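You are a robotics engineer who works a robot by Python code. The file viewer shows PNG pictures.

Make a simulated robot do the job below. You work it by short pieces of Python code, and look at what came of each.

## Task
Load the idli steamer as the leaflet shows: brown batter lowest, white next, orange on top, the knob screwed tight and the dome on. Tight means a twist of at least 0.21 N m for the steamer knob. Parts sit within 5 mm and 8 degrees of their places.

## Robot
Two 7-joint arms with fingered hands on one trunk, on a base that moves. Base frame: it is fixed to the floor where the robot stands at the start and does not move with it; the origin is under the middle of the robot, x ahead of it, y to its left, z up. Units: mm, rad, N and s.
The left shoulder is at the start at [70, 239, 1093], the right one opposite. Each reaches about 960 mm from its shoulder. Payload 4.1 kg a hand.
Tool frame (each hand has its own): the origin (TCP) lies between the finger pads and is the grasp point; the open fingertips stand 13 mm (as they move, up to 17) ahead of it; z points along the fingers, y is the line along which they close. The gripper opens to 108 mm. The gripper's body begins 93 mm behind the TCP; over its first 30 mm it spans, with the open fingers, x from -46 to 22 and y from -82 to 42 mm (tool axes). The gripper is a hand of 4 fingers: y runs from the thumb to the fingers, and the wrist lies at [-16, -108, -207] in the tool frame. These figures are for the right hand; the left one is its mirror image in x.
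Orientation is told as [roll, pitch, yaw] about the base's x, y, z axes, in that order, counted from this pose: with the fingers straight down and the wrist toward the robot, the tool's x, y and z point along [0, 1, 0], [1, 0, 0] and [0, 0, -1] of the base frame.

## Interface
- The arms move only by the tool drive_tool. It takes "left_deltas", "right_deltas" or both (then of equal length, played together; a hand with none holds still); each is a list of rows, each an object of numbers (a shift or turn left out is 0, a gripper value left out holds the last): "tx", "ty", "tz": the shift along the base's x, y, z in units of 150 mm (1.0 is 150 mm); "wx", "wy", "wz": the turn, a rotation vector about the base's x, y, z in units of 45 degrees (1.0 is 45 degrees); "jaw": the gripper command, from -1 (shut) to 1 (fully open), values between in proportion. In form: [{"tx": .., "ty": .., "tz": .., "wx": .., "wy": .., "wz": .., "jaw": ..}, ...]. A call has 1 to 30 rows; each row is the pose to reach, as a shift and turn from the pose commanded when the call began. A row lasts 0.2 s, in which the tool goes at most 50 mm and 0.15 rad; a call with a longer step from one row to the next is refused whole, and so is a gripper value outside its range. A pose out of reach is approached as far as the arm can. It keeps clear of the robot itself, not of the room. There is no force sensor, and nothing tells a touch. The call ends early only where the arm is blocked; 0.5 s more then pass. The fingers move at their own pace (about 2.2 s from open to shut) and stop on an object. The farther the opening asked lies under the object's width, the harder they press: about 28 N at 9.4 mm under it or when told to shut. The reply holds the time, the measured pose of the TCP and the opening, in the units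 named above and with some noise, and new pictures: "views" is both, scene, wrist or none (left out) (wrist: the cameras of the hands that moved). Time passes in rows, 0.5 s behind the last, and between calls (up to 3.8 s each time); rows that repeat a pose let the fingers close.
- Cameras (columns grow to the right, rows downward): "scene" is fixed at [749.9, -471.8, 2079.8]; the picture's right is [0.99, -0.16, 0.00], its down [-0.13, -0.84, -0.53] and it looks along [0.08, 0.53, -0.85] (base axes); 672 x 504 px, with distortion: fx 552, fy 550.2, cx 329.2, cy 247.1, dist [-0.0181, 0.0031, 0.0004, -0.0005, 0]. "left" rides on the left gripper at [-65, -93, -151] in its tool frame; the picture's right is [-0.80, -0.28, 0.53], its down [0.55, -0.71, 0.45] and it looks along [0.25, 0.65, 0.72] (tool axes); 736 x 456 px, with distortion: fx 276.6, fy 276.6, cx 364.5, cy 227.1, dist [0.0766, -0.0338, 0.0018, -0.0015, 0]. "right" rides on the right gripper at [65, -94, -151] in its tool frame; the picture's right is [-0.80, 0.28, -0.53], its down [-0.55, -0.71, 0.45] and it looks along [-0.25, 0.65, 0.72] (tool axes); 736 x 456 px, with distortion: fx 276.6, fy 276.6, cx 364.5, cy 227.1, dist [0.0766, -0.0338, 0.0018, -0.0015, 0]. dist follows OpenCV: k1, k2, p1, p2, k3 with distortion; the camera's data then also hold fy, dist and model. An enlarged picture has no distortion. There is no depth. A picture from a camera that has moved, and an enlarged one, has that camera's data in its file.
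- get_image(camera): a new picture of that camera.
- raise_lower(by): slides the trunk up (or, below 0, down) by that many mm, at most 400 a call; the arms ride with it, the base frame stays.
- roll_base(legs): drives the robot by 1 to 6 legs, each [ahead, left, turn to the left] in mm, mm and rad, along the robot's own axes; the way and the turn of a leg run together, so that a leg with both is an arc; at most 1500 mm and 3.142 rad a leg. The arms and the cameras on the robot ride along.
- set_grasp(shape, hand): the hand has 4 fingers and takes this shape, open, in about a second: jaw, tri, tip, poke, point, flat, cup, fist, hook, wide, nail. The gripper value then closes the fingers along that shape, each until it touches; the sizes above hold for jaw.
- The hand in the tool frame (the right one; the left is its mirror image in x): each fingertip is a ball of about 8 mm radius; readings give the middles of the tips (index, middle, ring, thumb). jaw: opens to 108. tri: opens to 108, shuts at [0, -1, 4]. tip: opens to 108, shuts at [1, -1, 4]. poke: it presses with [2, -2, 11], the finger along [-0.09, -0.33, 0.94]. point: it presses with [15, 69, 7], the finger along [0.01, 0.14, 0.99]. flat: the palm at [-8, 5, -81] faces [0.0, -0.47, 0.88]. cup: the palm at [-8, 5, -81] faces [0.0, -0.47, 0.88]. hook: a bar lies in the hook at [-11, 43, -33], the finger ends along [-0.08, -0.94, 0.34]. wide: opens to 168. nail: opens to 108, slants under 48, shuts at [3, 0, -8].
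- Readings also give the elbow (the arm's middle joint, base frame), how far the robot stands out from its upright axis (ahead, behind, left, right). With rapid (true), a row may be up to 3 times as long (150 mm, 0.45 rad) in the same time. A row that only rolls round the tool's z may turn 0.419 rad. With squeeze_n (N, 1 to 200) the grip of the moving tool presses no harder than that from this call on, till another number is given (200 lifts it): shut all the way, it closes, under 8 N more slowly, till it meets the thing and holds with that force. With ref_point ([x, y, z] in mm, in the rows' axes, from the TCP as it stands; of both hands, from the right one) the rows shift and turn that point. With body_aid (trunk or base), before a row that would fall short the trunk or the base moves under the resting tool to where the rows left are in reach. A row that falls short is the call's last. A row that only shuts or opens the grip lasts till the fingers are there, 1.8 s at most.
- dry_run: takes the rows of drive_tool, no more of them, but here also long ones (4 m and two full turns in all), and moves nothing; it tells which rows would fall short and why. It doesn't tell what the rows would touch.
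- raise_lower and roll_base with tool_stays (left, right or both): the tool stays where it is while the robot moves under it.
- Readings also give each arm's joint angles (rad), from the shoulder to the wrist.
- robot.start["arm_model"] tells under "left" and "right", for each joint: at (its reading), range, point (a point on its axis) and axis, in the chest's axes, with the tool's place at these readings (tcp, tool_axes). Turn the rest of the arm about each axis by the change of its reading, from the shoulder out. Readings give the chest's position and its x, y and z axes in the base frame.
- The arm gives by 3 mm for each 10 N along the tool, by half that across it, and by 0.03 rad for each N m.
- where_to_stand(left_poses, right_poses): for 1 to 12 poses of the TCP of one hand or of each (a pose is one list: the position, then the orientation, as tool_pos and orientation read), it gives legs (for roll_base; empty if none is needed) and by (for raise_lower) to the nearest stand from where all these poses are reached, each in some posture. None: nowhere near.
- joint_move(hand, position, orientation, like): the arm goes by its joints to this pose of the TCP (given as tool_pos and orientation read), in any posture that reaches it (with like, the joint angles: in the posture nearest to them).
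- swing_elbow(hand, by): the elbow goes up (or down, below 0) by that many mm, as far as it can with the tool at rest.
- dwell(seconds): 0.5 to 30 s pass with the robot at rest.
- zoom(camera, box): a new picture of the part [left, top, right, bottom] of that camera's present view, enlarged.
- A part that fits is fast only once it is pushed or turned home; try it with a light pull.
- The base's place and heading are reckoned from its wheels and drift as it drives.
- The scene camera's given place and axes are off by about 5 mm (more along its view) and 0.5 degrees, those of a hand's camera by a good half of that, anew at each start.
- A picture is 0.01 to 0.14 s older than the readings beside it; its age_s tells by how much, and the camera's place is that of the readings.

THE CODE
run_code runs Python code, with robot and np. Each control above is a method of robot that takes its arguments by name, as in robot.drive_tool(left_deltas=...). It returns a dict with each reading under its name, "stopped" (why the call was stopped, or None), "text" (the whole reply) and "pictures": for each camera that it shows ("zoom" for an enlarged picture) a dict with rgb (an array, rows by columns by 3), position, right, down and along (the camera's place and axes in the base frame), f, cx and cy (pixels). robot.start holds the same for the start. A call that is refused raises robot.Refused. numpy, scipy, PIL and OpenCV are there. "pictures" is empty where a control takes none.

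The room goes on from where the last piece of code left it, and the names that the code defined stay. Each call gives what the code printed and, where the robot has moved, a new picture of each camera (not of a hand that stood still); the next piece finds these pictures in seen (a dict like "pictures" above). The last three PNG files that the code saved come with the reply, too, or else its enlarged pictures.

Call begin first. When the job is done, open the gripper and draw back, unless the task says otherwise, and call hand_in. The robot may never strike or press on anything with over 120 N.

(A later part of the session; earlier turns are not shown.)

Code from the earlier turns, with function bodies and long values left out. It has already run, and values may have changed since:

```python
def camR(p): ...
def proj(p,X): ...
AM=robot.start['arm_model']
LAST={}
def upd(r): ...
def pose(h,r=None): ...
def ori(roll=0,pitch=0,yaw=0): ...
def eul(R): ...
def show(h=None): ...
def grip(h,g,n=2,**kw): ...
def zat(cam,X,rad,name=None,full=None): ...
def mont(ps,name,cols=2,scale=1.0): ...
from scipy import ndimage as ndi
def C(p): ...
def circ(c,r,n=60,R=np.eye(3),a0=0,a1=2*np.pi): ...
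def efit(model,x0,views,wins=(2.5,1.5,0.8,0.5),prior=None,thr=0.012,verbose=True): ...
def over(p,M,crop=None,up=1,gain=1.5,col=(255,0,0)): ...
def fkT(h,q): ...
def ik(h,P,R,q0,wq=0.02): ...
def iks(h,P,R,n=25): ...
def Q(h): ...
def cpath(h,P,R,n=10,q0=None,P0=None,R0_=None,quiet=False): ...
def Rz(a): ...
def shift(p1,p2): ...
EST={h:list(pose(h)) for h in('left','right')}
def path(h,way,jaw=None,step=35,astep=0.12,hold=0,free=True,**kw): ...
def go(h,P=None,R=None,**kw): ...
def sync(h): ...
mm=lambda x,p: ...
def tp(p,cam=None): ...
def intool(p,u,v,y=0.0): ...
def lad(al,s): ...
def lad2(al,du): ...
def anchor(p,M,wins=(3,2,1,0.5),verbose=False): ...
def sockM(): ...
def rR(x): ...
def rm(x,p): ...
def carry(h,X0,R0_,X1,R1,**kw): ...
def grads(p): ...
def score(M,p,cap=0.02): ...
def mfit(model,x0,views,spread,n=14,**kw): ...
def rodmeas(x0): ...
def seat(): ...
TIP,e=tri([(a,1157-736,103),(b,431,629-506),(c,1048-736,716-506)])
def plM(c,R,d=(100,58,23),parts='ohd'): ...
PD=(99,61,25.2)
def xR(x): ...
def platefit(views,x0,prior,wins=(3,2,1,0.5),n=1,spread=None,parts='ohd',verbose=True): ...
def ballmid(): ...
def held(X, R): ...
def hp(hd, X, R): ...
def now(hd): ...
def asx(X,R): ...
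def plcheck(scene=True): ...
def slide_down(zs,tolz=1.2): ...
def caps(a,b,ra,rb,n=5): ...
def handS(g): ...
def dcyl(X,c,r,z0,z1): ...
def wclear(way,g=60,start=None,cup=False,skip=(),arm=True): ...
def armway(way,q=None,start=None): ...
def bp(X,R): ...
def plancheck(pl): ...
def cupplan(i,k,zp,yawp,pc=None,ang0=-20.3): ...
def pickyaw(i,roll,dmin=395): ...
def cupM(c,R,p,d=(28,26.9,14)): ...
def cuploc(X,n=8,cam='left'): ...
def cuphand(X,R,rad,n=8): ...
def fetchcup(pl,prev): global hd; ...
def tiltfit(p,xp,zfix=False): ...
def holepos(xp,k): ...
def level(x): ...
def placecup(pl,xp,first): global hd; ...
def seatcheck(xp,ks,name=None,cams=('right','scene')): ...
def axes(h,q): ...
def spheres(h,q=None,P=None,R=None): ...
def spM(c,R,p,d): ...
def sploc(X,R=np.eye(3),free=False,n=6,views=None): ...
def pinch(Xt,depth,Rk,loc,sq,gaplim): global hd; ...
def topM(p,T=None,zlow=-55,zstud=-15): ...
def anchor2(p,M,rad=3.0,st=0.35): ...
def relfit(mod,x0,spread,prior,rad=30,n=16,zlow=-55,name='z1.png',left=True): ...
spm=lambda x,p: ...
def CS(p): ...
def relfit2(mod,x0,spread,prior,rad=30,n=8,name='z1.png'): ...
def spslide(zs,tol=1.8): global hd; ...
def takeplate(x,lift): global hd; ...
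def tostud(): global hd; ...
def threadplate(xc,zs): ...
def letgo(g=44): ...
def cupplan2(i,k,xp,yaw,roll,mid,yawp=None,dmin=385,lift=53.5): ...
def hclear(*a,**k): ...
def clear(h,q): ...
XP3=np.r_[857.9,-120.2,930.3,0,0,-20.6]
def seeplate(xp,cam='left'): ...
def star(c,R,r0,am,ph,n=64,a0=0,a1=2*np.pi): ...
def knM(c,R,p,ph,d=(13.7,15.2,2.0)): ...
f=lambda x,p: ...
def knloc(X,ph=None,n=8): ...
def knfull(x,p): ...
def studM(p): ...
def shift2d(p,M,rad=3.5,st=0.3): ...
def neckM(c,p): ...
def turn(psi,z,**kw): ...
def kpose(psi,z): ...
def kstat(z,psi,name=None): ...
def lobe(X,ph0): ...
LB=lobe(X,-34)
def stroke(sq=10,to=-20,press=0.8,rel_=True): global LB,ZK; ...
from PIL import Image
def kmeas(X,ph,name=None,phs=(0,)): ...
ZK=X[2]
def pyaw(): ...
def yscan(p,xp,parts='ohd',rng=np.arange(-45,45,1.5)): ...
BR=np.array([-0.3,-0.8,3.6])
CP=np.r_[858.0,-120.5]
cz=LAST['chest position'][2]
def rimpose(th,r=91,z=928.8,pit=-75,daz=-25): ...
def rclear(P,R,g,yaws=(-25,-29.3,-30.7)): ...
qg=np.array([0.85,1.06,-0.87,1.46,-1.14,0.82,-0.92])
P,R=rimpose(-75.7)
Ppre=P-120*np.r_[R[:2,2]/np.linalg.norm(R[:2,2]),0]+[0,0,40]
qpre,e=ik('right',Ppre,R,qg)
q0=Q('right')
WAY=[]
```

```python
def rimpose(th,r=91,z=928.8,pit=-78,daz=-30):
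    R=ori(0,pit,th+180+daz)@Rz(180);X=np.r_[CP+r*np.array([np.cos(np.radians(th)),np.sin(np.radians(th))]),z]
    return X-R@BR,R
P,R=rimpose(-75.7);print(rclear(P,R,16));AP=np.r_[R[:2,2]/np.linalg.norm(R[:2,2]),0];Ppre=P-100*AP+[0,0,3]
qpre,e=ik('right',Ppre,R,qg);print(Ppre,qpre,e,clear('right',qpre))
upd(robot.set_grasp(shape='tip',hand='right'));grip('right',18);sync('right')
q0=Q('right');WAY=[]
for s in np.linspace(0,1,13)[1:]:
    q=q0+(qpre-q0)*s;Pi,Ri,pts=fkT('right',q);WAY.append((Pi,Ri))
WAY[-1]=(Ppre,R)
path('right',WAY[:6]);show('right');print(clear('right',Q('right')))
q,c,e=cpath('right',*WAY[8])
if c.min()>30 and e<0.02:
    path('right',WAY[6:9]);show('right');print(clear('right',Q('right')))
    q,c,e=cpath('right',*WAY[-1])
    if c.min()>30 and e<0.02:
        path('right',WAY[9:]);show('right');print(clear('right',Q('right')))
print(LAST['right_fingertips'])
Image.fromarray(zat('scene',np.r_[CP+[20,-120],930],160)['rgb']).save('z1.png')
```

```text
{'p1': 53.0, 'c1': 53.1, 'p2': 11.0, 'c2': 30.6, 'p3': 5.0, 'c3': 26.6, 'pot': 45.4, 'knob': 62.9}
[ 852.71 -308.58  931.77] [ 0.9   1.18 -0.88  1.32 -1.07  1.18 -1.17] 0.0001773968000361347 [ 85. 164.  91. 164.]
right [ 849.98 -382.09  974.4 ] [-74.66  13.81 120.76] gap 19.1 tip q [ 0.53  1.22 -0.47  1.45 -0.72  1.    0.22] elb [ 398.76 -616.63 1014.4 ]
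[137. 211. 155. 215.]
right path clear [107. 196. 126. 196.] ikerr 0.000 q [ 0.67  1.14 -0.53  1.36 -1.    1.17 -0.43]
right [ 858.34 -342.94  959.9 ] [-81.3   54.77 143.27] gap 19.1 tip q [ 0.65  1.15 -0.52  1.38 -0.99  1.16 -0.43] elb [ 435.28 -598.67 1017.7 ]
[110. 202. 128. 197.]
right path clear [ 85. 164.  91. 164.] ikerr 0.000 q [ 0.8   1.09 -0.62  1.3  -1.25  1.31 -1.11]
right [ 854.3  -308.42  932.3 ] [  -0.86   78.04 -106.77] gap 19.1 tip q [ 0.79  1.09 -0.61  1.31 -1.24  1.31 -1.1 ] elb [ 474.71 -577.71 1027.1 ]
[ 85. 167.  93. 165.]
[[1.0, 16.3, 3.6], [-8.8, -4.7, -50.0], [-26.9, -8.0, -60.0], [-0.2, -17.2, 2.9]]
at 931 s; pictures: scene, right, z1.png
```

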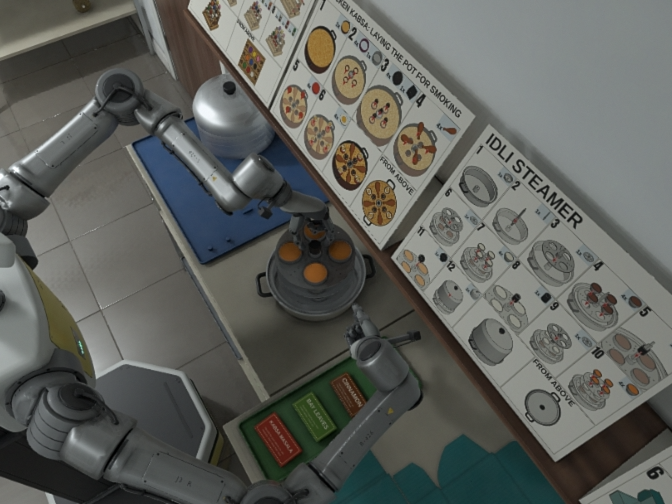

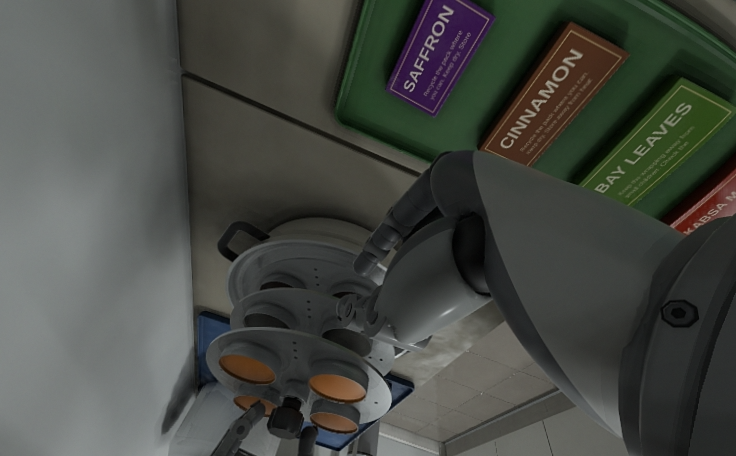

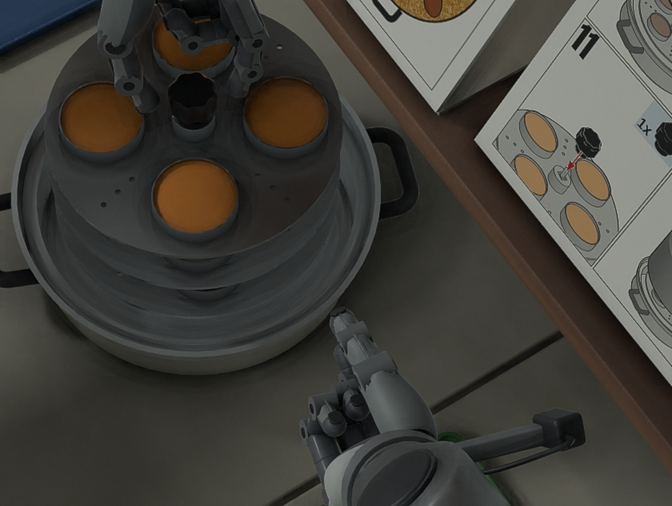

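```python
go('right',P-32*AP,R);show('right');print(P-32*AP)
XP3n=XP3.copy();XP3n[5]=-30.7
p=C(zat('right',np.r_[CP,925],115))
f=lambda x,p:plM(x[:3],xR(x),PD,'od')
best=None
for dz in(-3,0,3):
  for du in (-3,0,3):
    x=efit(f,XP3n+[du,0,dz,0,0,0],[p],wins=(2.5,1.5,0.8,0.5),prior=[4,4,4,0.5,0.5,3],verbose=False);s=score(f(x,p),p)
    if best is None or s>best[0]: best=(s,x)
print(best)
Pm,Rm=pose('right');ft=np.array(LAST['right_fingertips'])[[0,3]]@Rm.T+Pm;print(ft)
M=np.vstack([f(best[1],p)]+[circ(t,8,20,camR(p)) for t in ft])
mont([over(p,M,None,2,1.7)],'z1.png')
```

```text
right [ 870.41 -242.58  928.8 ] [   0.69   77.75 -104.82] gap 19.1 tip q [ 0.87  1.   -0.67  1.32 -1.32  1.26 -1.  ] elb [ 506.15 -550.21 1018.4 ]
[ 871.11 -243.12  928.77]
(np.float64(0.6631019419489798), array([ 859.01, -120.42,  931.59,    0.02,    0.01,  -30.85]))
[[ 871.43 -242.8   912.11]
 [ 871.91 -236.27  944.99]]
at 931 s; pictures: scene, right
```

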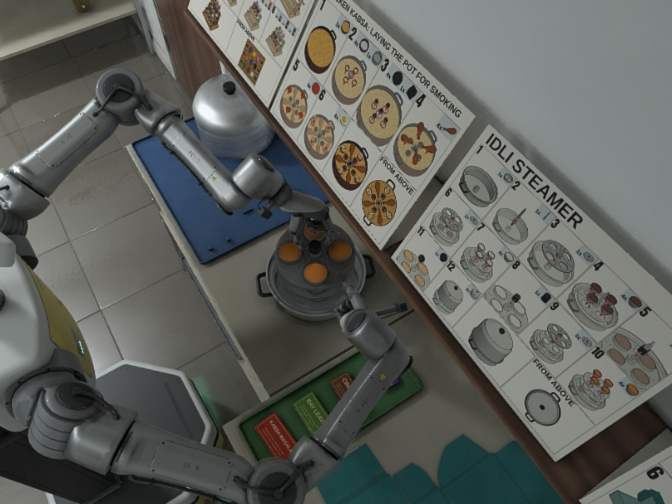

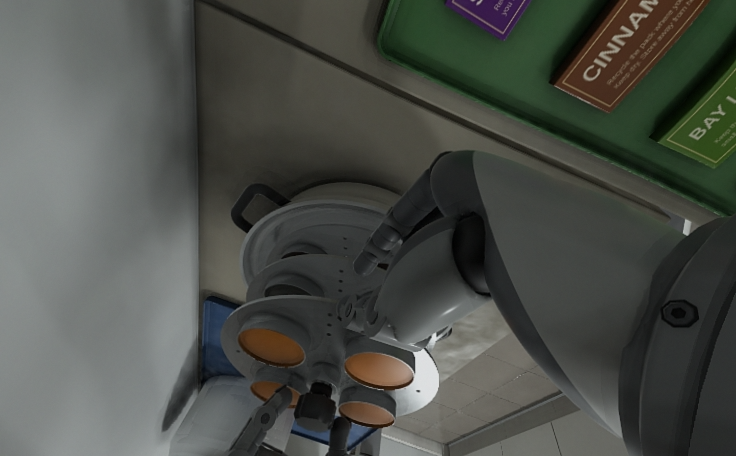

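```python
ZP=929.6
P,R=rimpose(-75.7,z=ZP)
go('right',P,R,step=12);show('right');print(P)
def pl3(p,y0):
    f=lambda x,p:plM(x[:3],xR(x),PD,'od');best=None
    for dy in(-3,0,3):
        x=efit(f,np.r_[859,-120.4,931.5,0,0,y0+dy],[p],wins=(2.5,1.5,0.8,0.5),prior=[3,3,3,0.5,0.5,3],verbose=False);s=score(f(x,p),p)
        if best is None or s>best[0]: best=(s,x)
    return best[1]
def holeyaw(p,c,y0,ks=(0,),rng_=np.arange(-14,14,0.2),rs=(58,71,84)):
    g=ndi.gaussian_filter(p['rgb'].astype(float).mean(2),1.0);out=[]
    ring=np.array([[3.4*np.cos(a),3.4*np.sin(a),0] for a in np.arange(8)*np.pi/4]);inner=ring*0.25
    for d in rng_:
        s=0
        for k in ks:
            a=np.radians(y0+d-45+90*k)
            for r in rs:
                h=np.array(c)+[r*np.cos(a),r*np.sin(a),0]
                v=lambda Q_:ndi.map_coordinates(g,proj(p,h+Q_).T[::-1],order=1,mode='nearest')
                o=v(ring);s+=(np.percentile(o,30)-v(inner).mean())/(o.mean()+8)
        out.append(s)
    out=np.array(out);i=out.argmax();w=np.clip(out-0.6*out[i],0,None)*(np.abs(rng_-rng_[i])<2)
    return y0+(w*rng_).sum()/w.sum(),out[i]
YW=[-25,-29.3,-30.7]
def yaws(name=None):
    global YW
    p=C(zat('right',np.r_[CP+[15,-45],900],100));x=pl3(p,YW[2]);o=[];M=[]
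    for i,dz in enumerate((-87.3,-43.8,0)):
        c=x[:3]+[0,0,dz];y,s=holeyaw(p,c,YW[i]);o.append((y,s));M.append(plM(c,Rz(y),PD,'d'))
    YW=[a for a,b in o];print('   p3',x.round(1),'yaws',np.round(YW,1),'s',[round(float(b),2) for a,b in o])
    if name: mont([over(p,np.vstack(M),None,1,1.7)],name)
    return p
p=yaws('z1.png')
Image.fromarray(np.clip((p['rgb']/255.)**0.6*255,0,255).astype(np.uint8)).resize((1472,912),Image.LANCZOS).save('z2.png')
```

```text
right [ 877.74 -213.54  929.1 ] [   0.8    77.86 -104.7 ] gap 19.1 tip q [ 0.91  0.95 -0.7   1.31 -1.35  1.24 -0.96] elb [ 522.93 -532.45 1016.1 ]
[ 879.77 -212.31  929.57]
   p3 [ 857.7 -119.9  931.     0.     0.1  -30.4] yaws [-25.1 -32.4 -32.5] s [0.63, 0.2, 0.44]
at 933 s; pictures: scene, right, z1.png, z2.png
```

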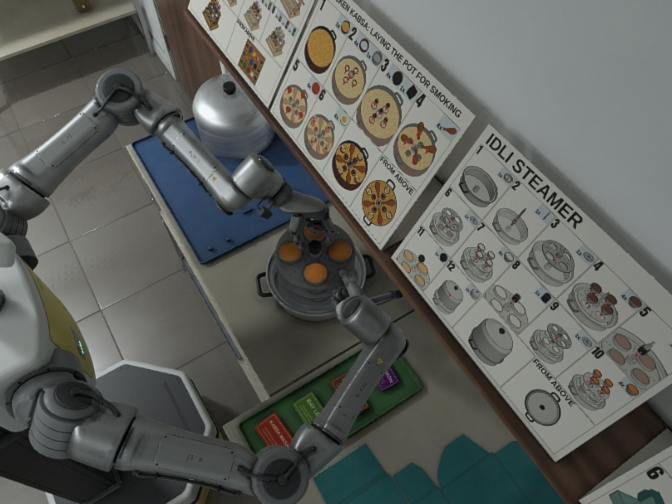

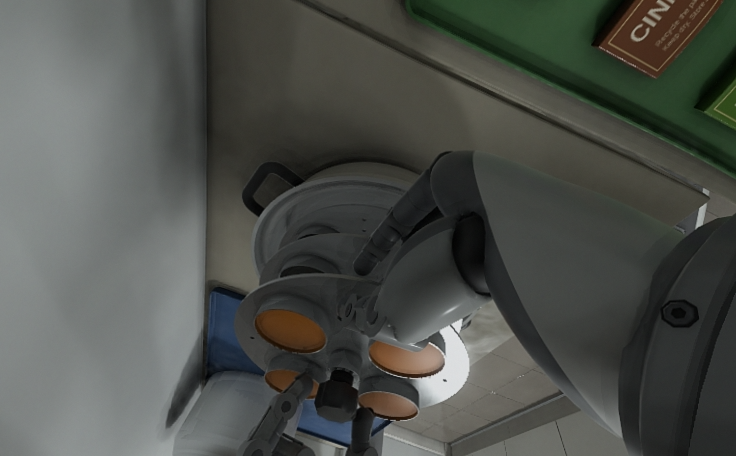

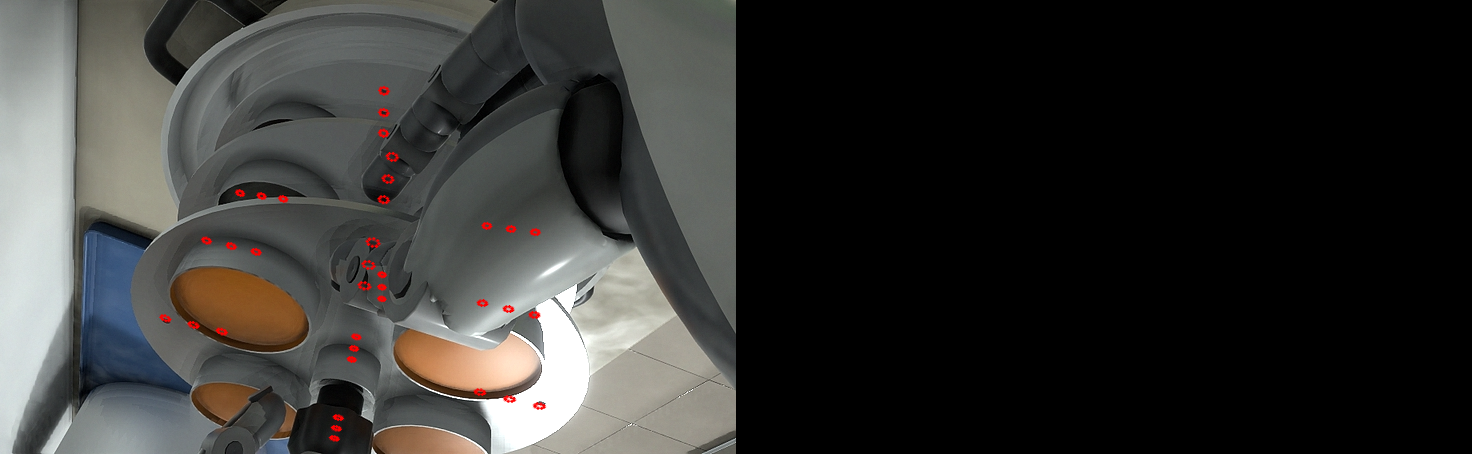

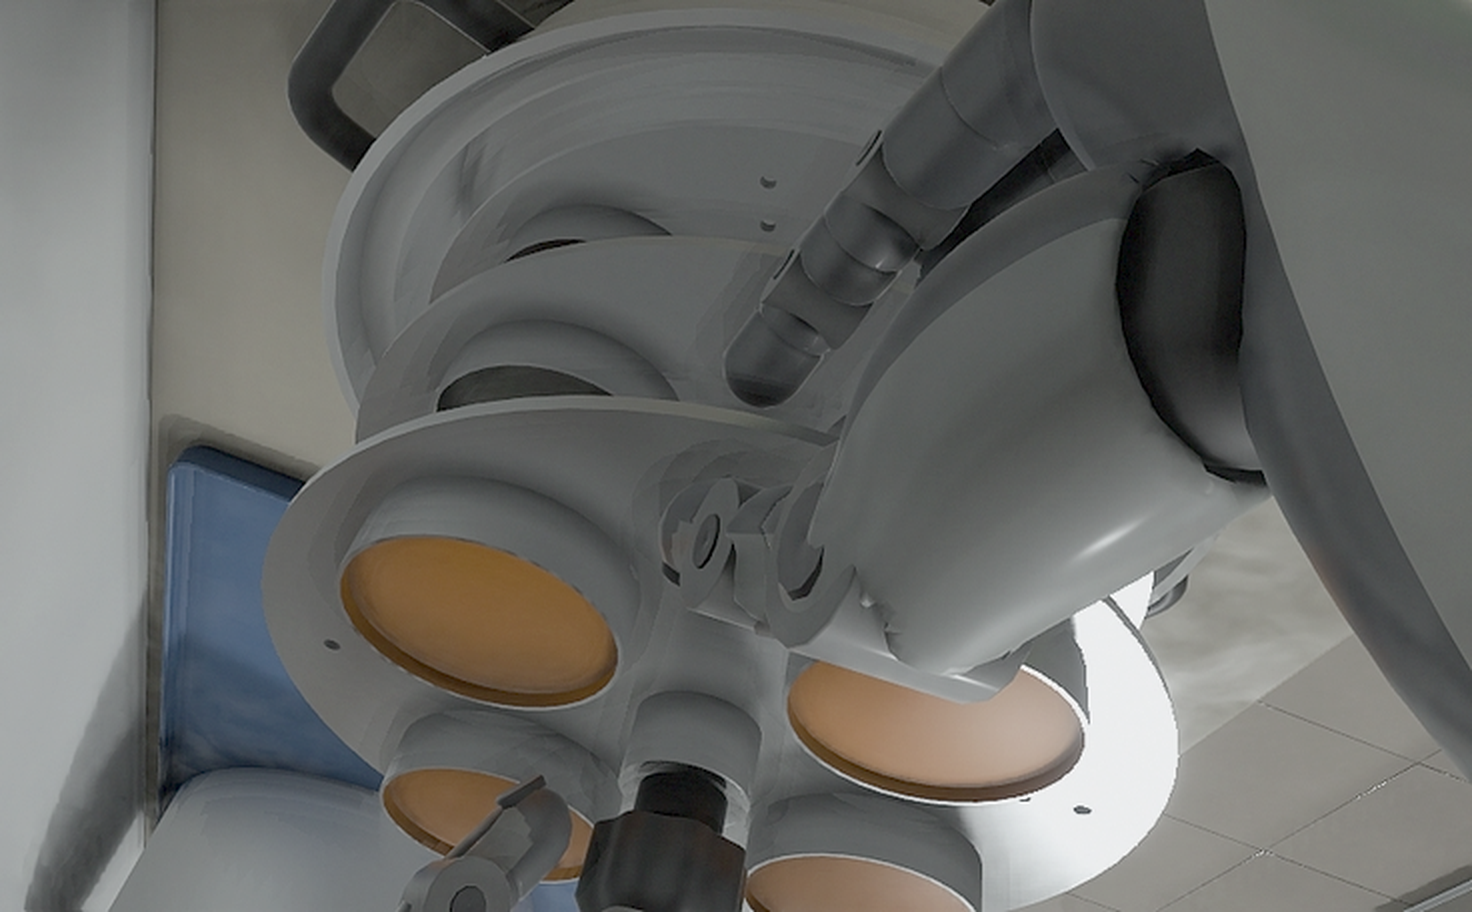

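```python
P,R=rimpose(-75.7,r=88,z=ZP);sync('right');go('right',P,R,free=False)
ZK=972.6
turn(23,ZK-0.3);grip('left',0,n=1,squeeze_n=12);grip('left',0,n=1);show('left');print(LAST['left_fingertips'])
grip('right',0,n=1,squeeze_n=6);grip('right',0,n=2);show('right');print(LAST['right_fingertips'])
def pscene(y0,name=None):
    p=C(zat('scene',XP3[:3]+[0,0,8],110));f=lambda x,p:plM(x[:3],xR(x),PD,'ohd');best=None
    for dy in(-6,-3,0,3,6):
        x=efit(f,np.r_[XP3[:5],y0+dy],[p],wins=(2.5,1.5,0.8,0.5),prior=[3,3,0.1,1.5,1.5,3],verbose=False);s=score(f(x,p),p)
        if best is None or s>best[0]: best=(s,x)
    print('   scene p3',best[1].round(1),'%.2f'%best[0])
    if name: mont([over(p,f(best[1],p),None,1,1.7)],name)
    return best[1]
x=pscene(-30.7,'z1.png');YW=[-25,-29.3,-30.7];p=yaws()
Image.fromarray(np.clip((p['rgb']/255.)**0.6*255,0,255).astype(np.uint8)).save('z2.png')
```

```text
left [ 857.9  -118.75  969.8 ] [-19.48  -0.86  23.01] gap 24.9 tip q [ 1.78  0.57 -1.65  1.82  0.99 -1.27  2.32] elb [ 630.17  238.97 1230.4 ]
[[-0.4, 19.0, 5.0], [9.4, -3.0, -63.5], [28.0, -4.1, -70.5], [1.0, -22.3, 3.0]]
right [ 880.56 -207.67  928.7 ] [  -2.06   78.04 -107.8 ] gap 0.0 tip q [ 0.92  0.94 -0.7   1.31 -1.35  1.24 -0.94] elb [ 524.08 -529.47 1015.6 ]
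[[1.5, 6.5, 4.9], [-8.4, -3.2, -63.2], [-26.3, -4.6, -70.5], [1.2, -7.8, 3.3]]
   scene p3 [ 857.1 -121.2  930.3    0.3   -0.3  -29.2] 0.64
   p3 [ 857.2 -118.3  929.2    0.5    0.5  -27.8] yaws [-24.3 -39.  -41.2] s [0.07, 0.18, 0.15]
at 940 s; pictures: scene, right, left, z1.png, z2.png
```

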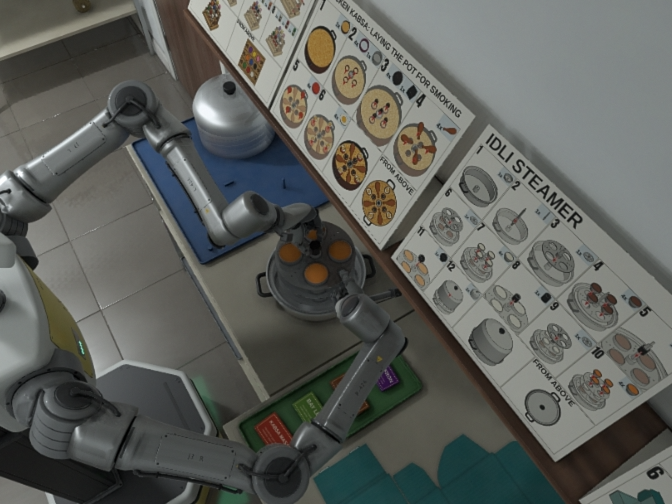

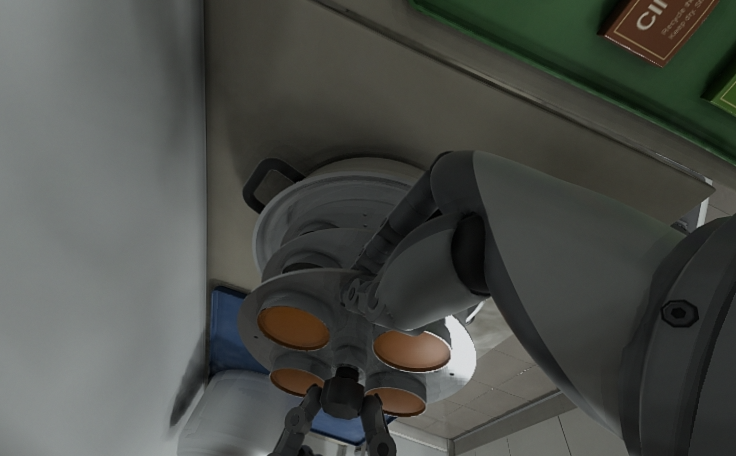

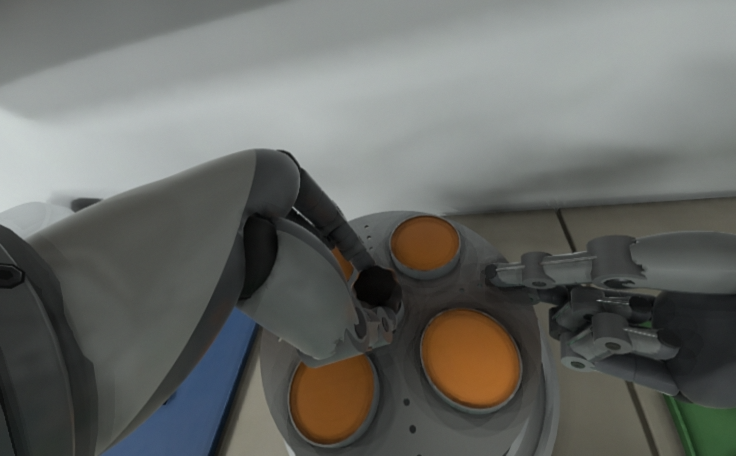

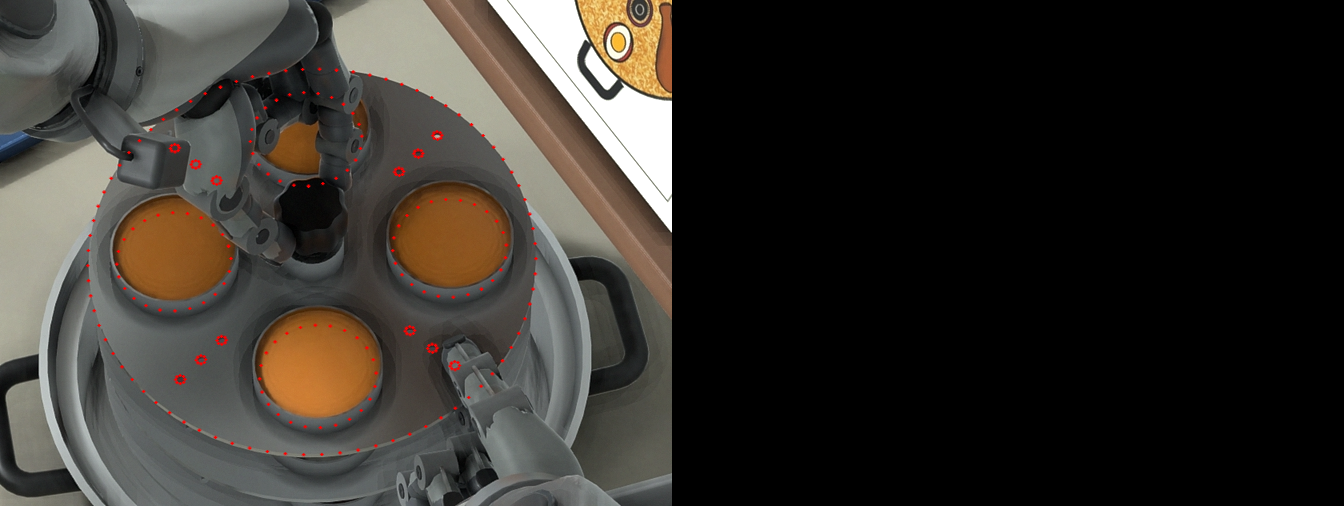

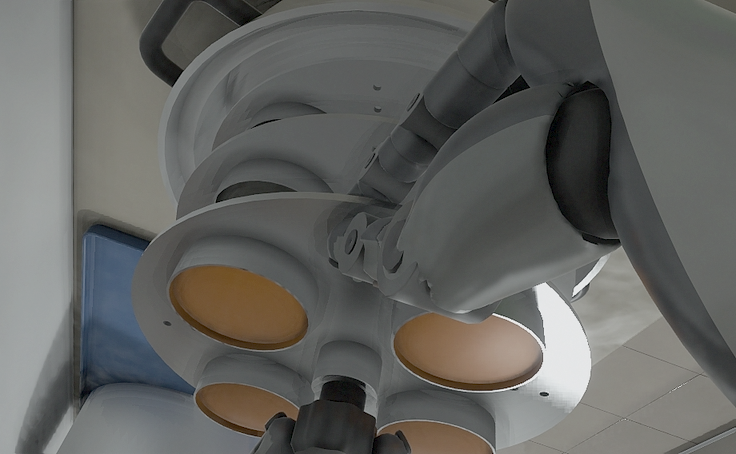

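```python
def rturn(d):
    P0,R0_=EST['right'];c=np.r_[CP,P0[2]];n=max(1,int(np.ceil(abs(d)/1.5)))
    return path('right',[(c+Rz(d*s)@(P0-c),Rz(d*s)@R0_) for s in np.linspace(0,1,n+1)[1:]],free=False)
print(cpath('right',np.r_[CP,0]+Rz(10)@(EST['right'][0]-np.r_[CP,0]),Rz(10)@EST['right'][1]))
y=-29.2;ims=[]
for i in range(3):
    rturn(3);x=pscene(y+3);y=x[5];show('right')
    p=C(zat('right',np.r_[CP+[15,-45],900],100));ims.append(np.clip((p['rgb']/255.)**0.6*255,0,255).astype(np.uint8))
    if abs(x[3])>2 or abs(x[4])>2 or np.hypot(*(x[:2]-CP))>3: break
x=pscene(y,'z1.png')
Image.fromarray(np.vstack(ims)).save('z2.png')
```

```text
right path clear [66. 99. 88. 73.] ikerr 0.000 q [ 1.    0.85 -0.72  1.08 -1.3   1.38 -1.2 ]
(array([ 1.  ,  0.85, -0.72,  1.08, -1.3 ,  1.38, -1.2 ]), array([66., 99., 88., 73.]), np.float64(2.5663412258747486e-05))
   scene p3 [ 857.  -121.   930.3    1.     0.2  -26. ] 0.67
right [ 885.31 -206.21  929.2 ] [  -1.83   78.04 -104.76] gap 0.0 tip q [ 0.94  0.92 -0.7   1.25 -1.33  1.28 -1.01] elb [ 531.78 -523.61 1017.9 ]
   scene p3 [ 856.9 -121.   930.3    0.1   -0.3  -23.3] 0.66
right [ 890.05 -204.75  929.9 ] [  -0.86   78.15 -100.75] gap 0.0 tip q [ 0.96  0.9  -0.71  1.19 -1.31  1.32 -1.09] elb [ 540.63 -510.96 1018.4 ]
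   scene p3 [ 857.3 -120.9  930.3    0.2   -0.2  -20.5] 0.70
right [ 894.43 -202.37  930.  ] [ -1.43  78.09 -97.94] gap 0.0 tip q [ 0.99  0.87 -0.72  1.12 -1.29  1.37 -1.17] elb [ 551.75 -502.43 1020.8 ]
   scene p3 [ 857.3 -120.9  930.3    0.3   -0.2  -20.5] 0.70
at 943 s; pictures: scene, right, z1.png, z2.png
```

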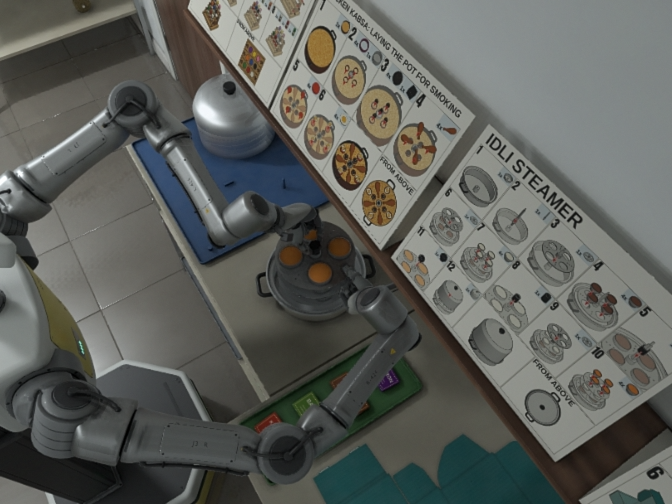

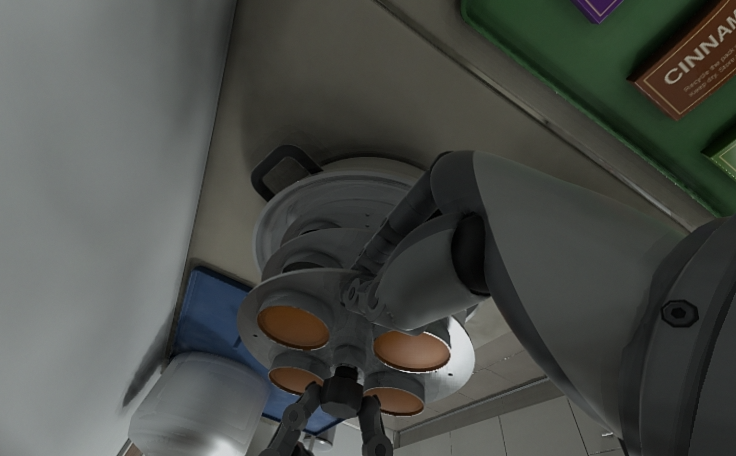

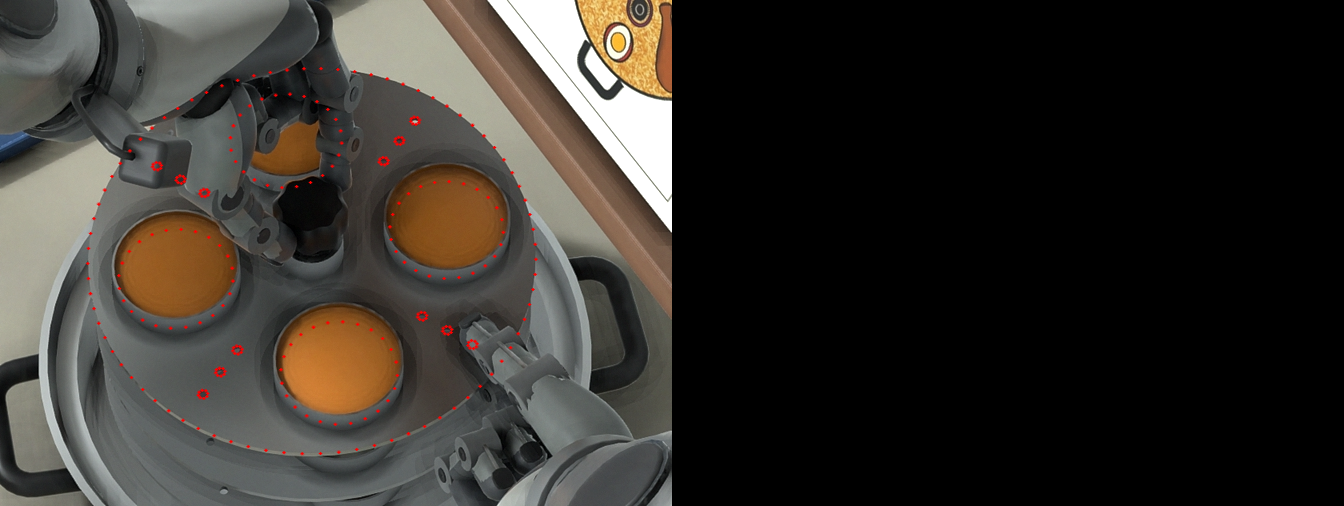

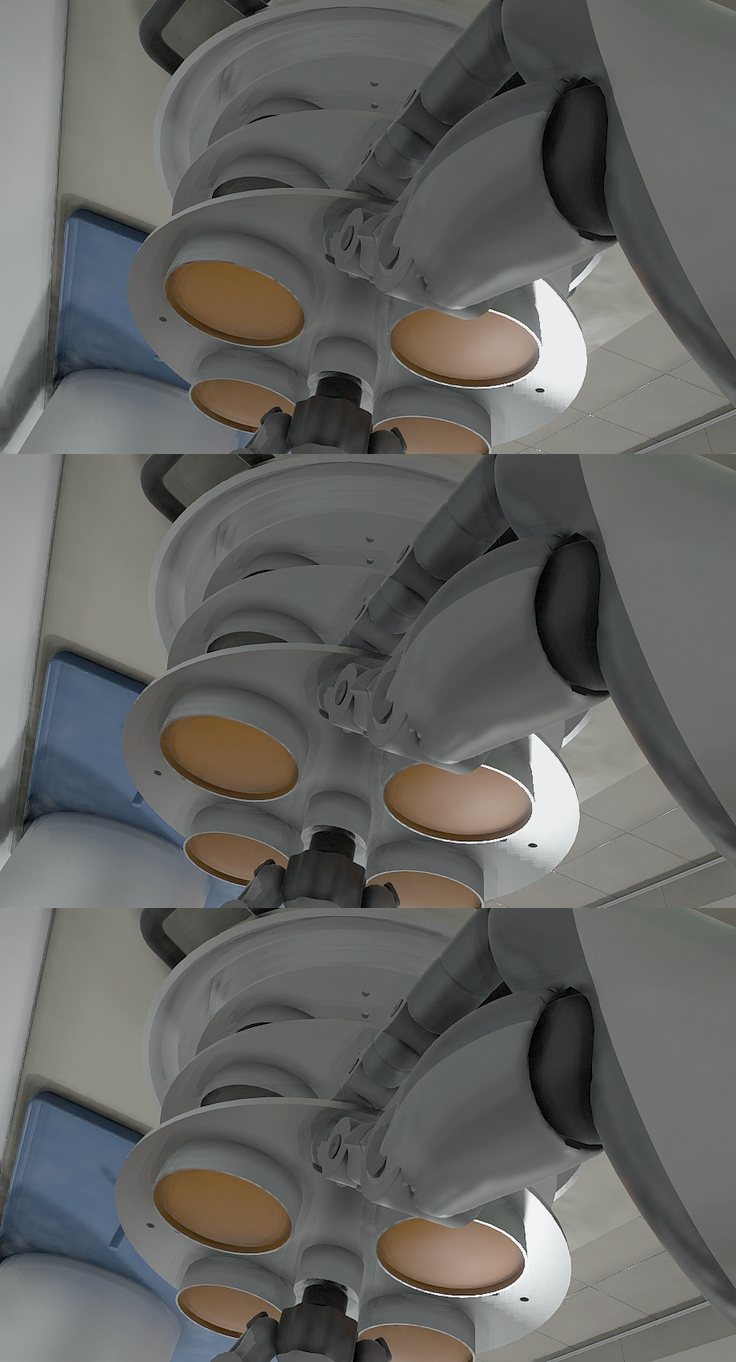

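```python
XK=np.r_[TIP[:2]+[-0.1,-0.35],972.0]
def lyaw(n=4):
    ys=[]
    for i in range(n):
        upd(robot.dwell(seconds=0.5));ys.append(eul(pose('left')[1])[2])
    return np.mean(ys),np.std(ys)
def st(tag):
    global LB,Y3
    LB=lobe(XK,LB);x=pscene(Y3);Y3=x[5];ft=np.array(LAST['left_fingertips'])
    print(tag,'cmd yaw %.1f'%eul(EST['left'][1])[2],'yaw %.2f+-%.2f'%lyaw(),'lobe %.1f'%LB,'gap',LAST['left_finger_gap'],'tips',ft[0],ft[3],'R',np.array(LAST['right_fingertips'])[[0,3],0])
    c=zat('scene',XK,25);IMS.append(np.clip((c['rgb']/255.)**0.55*255,0,255).astype(np.uint8)[::2,::2])
IMS=[];Y3=-20.5;LB=-40
st('start')
grip('left',0,n=1,squeeze_n=24);grip('left',0,n=2);st('sq24')
for psi in(18,13,8):
    turn(psi,ZK-0.3);st('turn')
h=min(i.shape[0] for i in IMS);Image.fromarray(np.hstack([i[:h] for i in IMS])).save('z1.png')
```

```text
scene p3 [ 857.3 -120.9  930.3    0.1   -0.2  -20.5] 0.72
start cmd yaw 23.0 yaw 23.19+-0.02 lobe -37.1 gap 25.0 tips [ 0.2 19.1  3.6] [  1.  -22.3   3. ] R [1.5 1.2]
   scene p3 [ 857.6 -120.9  930.3    0.1   -0.1  -20.3] 0.71
sq24 cmd yaw 23.0 yaw 23.07+-0.00 lobe -36.5 gap 23.0 tips [ 0.2 19.1  3.6] [  1.2 -21.8   2.8] R [1.5 1.2]
   scene p3 [ 857.6 -120.7  930.3    0.4   -0.3  -20.4] 0.61
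turn cmd yaw 18.0 yaw 18.02+-0.00 lobe -39.8 gap 23.0 tips [ 0.2 19.1  3.6] [  1.2 -21.8   2.8] R [1.5 1.2]
   scene p3 [ 858.3 -119.7  930.3   -1.6   -0.5  -21.1] 0.26
turn cmd yaw 13.0 yaw 12.85+-0.07 lobe -51.3 gap 0.1 tips [-1.6 14.8  3. ] [  1.  -19.2   2.1] R [2.  0.7]
   scene p3 [ 856.9 -120.7  930.3    0.9    2.6  -13.9] 0.30
turn cmd yaw 8.0 yaw 8.11+-0.00 lobe -45.2 gap 0.1 tips [-8.7  0.7  3.6] [-1.5 -0.4  1.9] R [2.  1.2]
at 959 s; pictures: scene, left, z1.png
```

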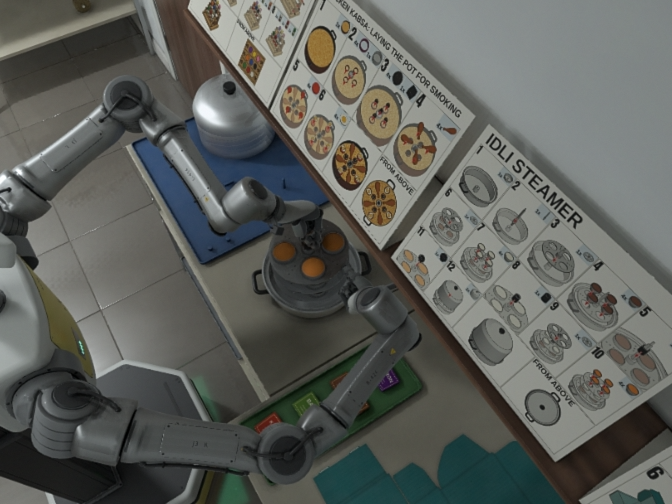

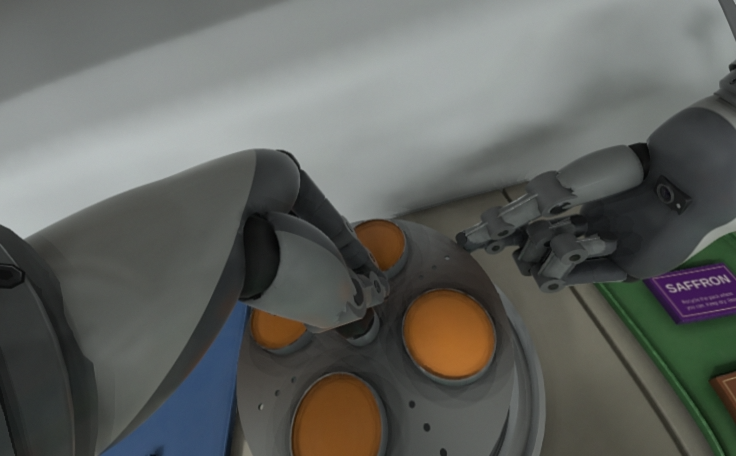

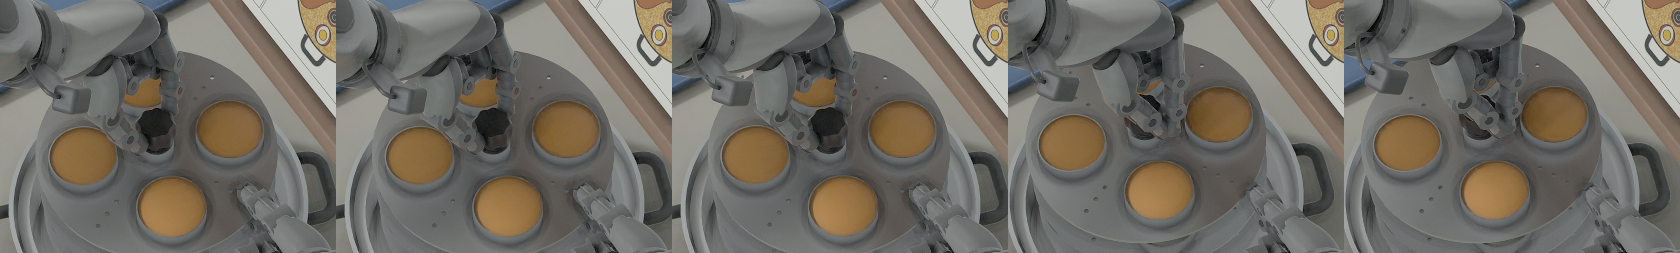

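```python
show('left');show('right');print(LAST['left_fingertips'],LAST['right_fingertips'],EST['left'][0],EST['right'][0])
def g2(p,g=0.6,s=2):
    a=np.clip((p['rgb']/255.)**g*255,0,255).astype(np.uint8);return Image.fromarray(a).resize((int(a.shape[1]*s),int(a.shape[0]*s)),Image.LANCZOS)
pS=C(zat('scene',np.r_[CP,890],150));g2(pS).save('z1.png')
pR=C(zat('right',np.r_[CP+[0,-10],925],110));g2(pR).rotate(180).save('z2.png')
pL=C(zat('left',np.r_[CP,950],70));g2(pL).save('z3.png')
```

```text
left [ 858.44 -118.76  969.  ] [-19.42  -0.4    8.11] gap 0.1 tip q [ 1.74  0.64 -1.64  1.83  0.96 -1.07  2.07] elb [ 624.48  269.85 1225.5 ]
right [ 894.16 -203.78  930.8 ] [ -1.38  78.09 -98.17] gap 0.0 tip q [ 0.99  0.87 -0.72  1.12 -1.29  1.37 -1.17] elb [ 549.9  -504.47 1023.8 ]
[[-3.2, 3.1, 3.8], [10.6, -3.0, -62.8], [26.9, -3.6, -70.8], [-1.9, -2.9, 1.9]] [[2.0, 2.0, 4.5], [-8.8, -2.3, -62.8], [-26.7, -3.5, -71.1], [1.2, -7.4, 2.9]] [ 858.23 -117.9   968.23] [ 892.68 -205.02  929.57]
at 959 s; pictures: z1.png, z2.png, z3.png
```

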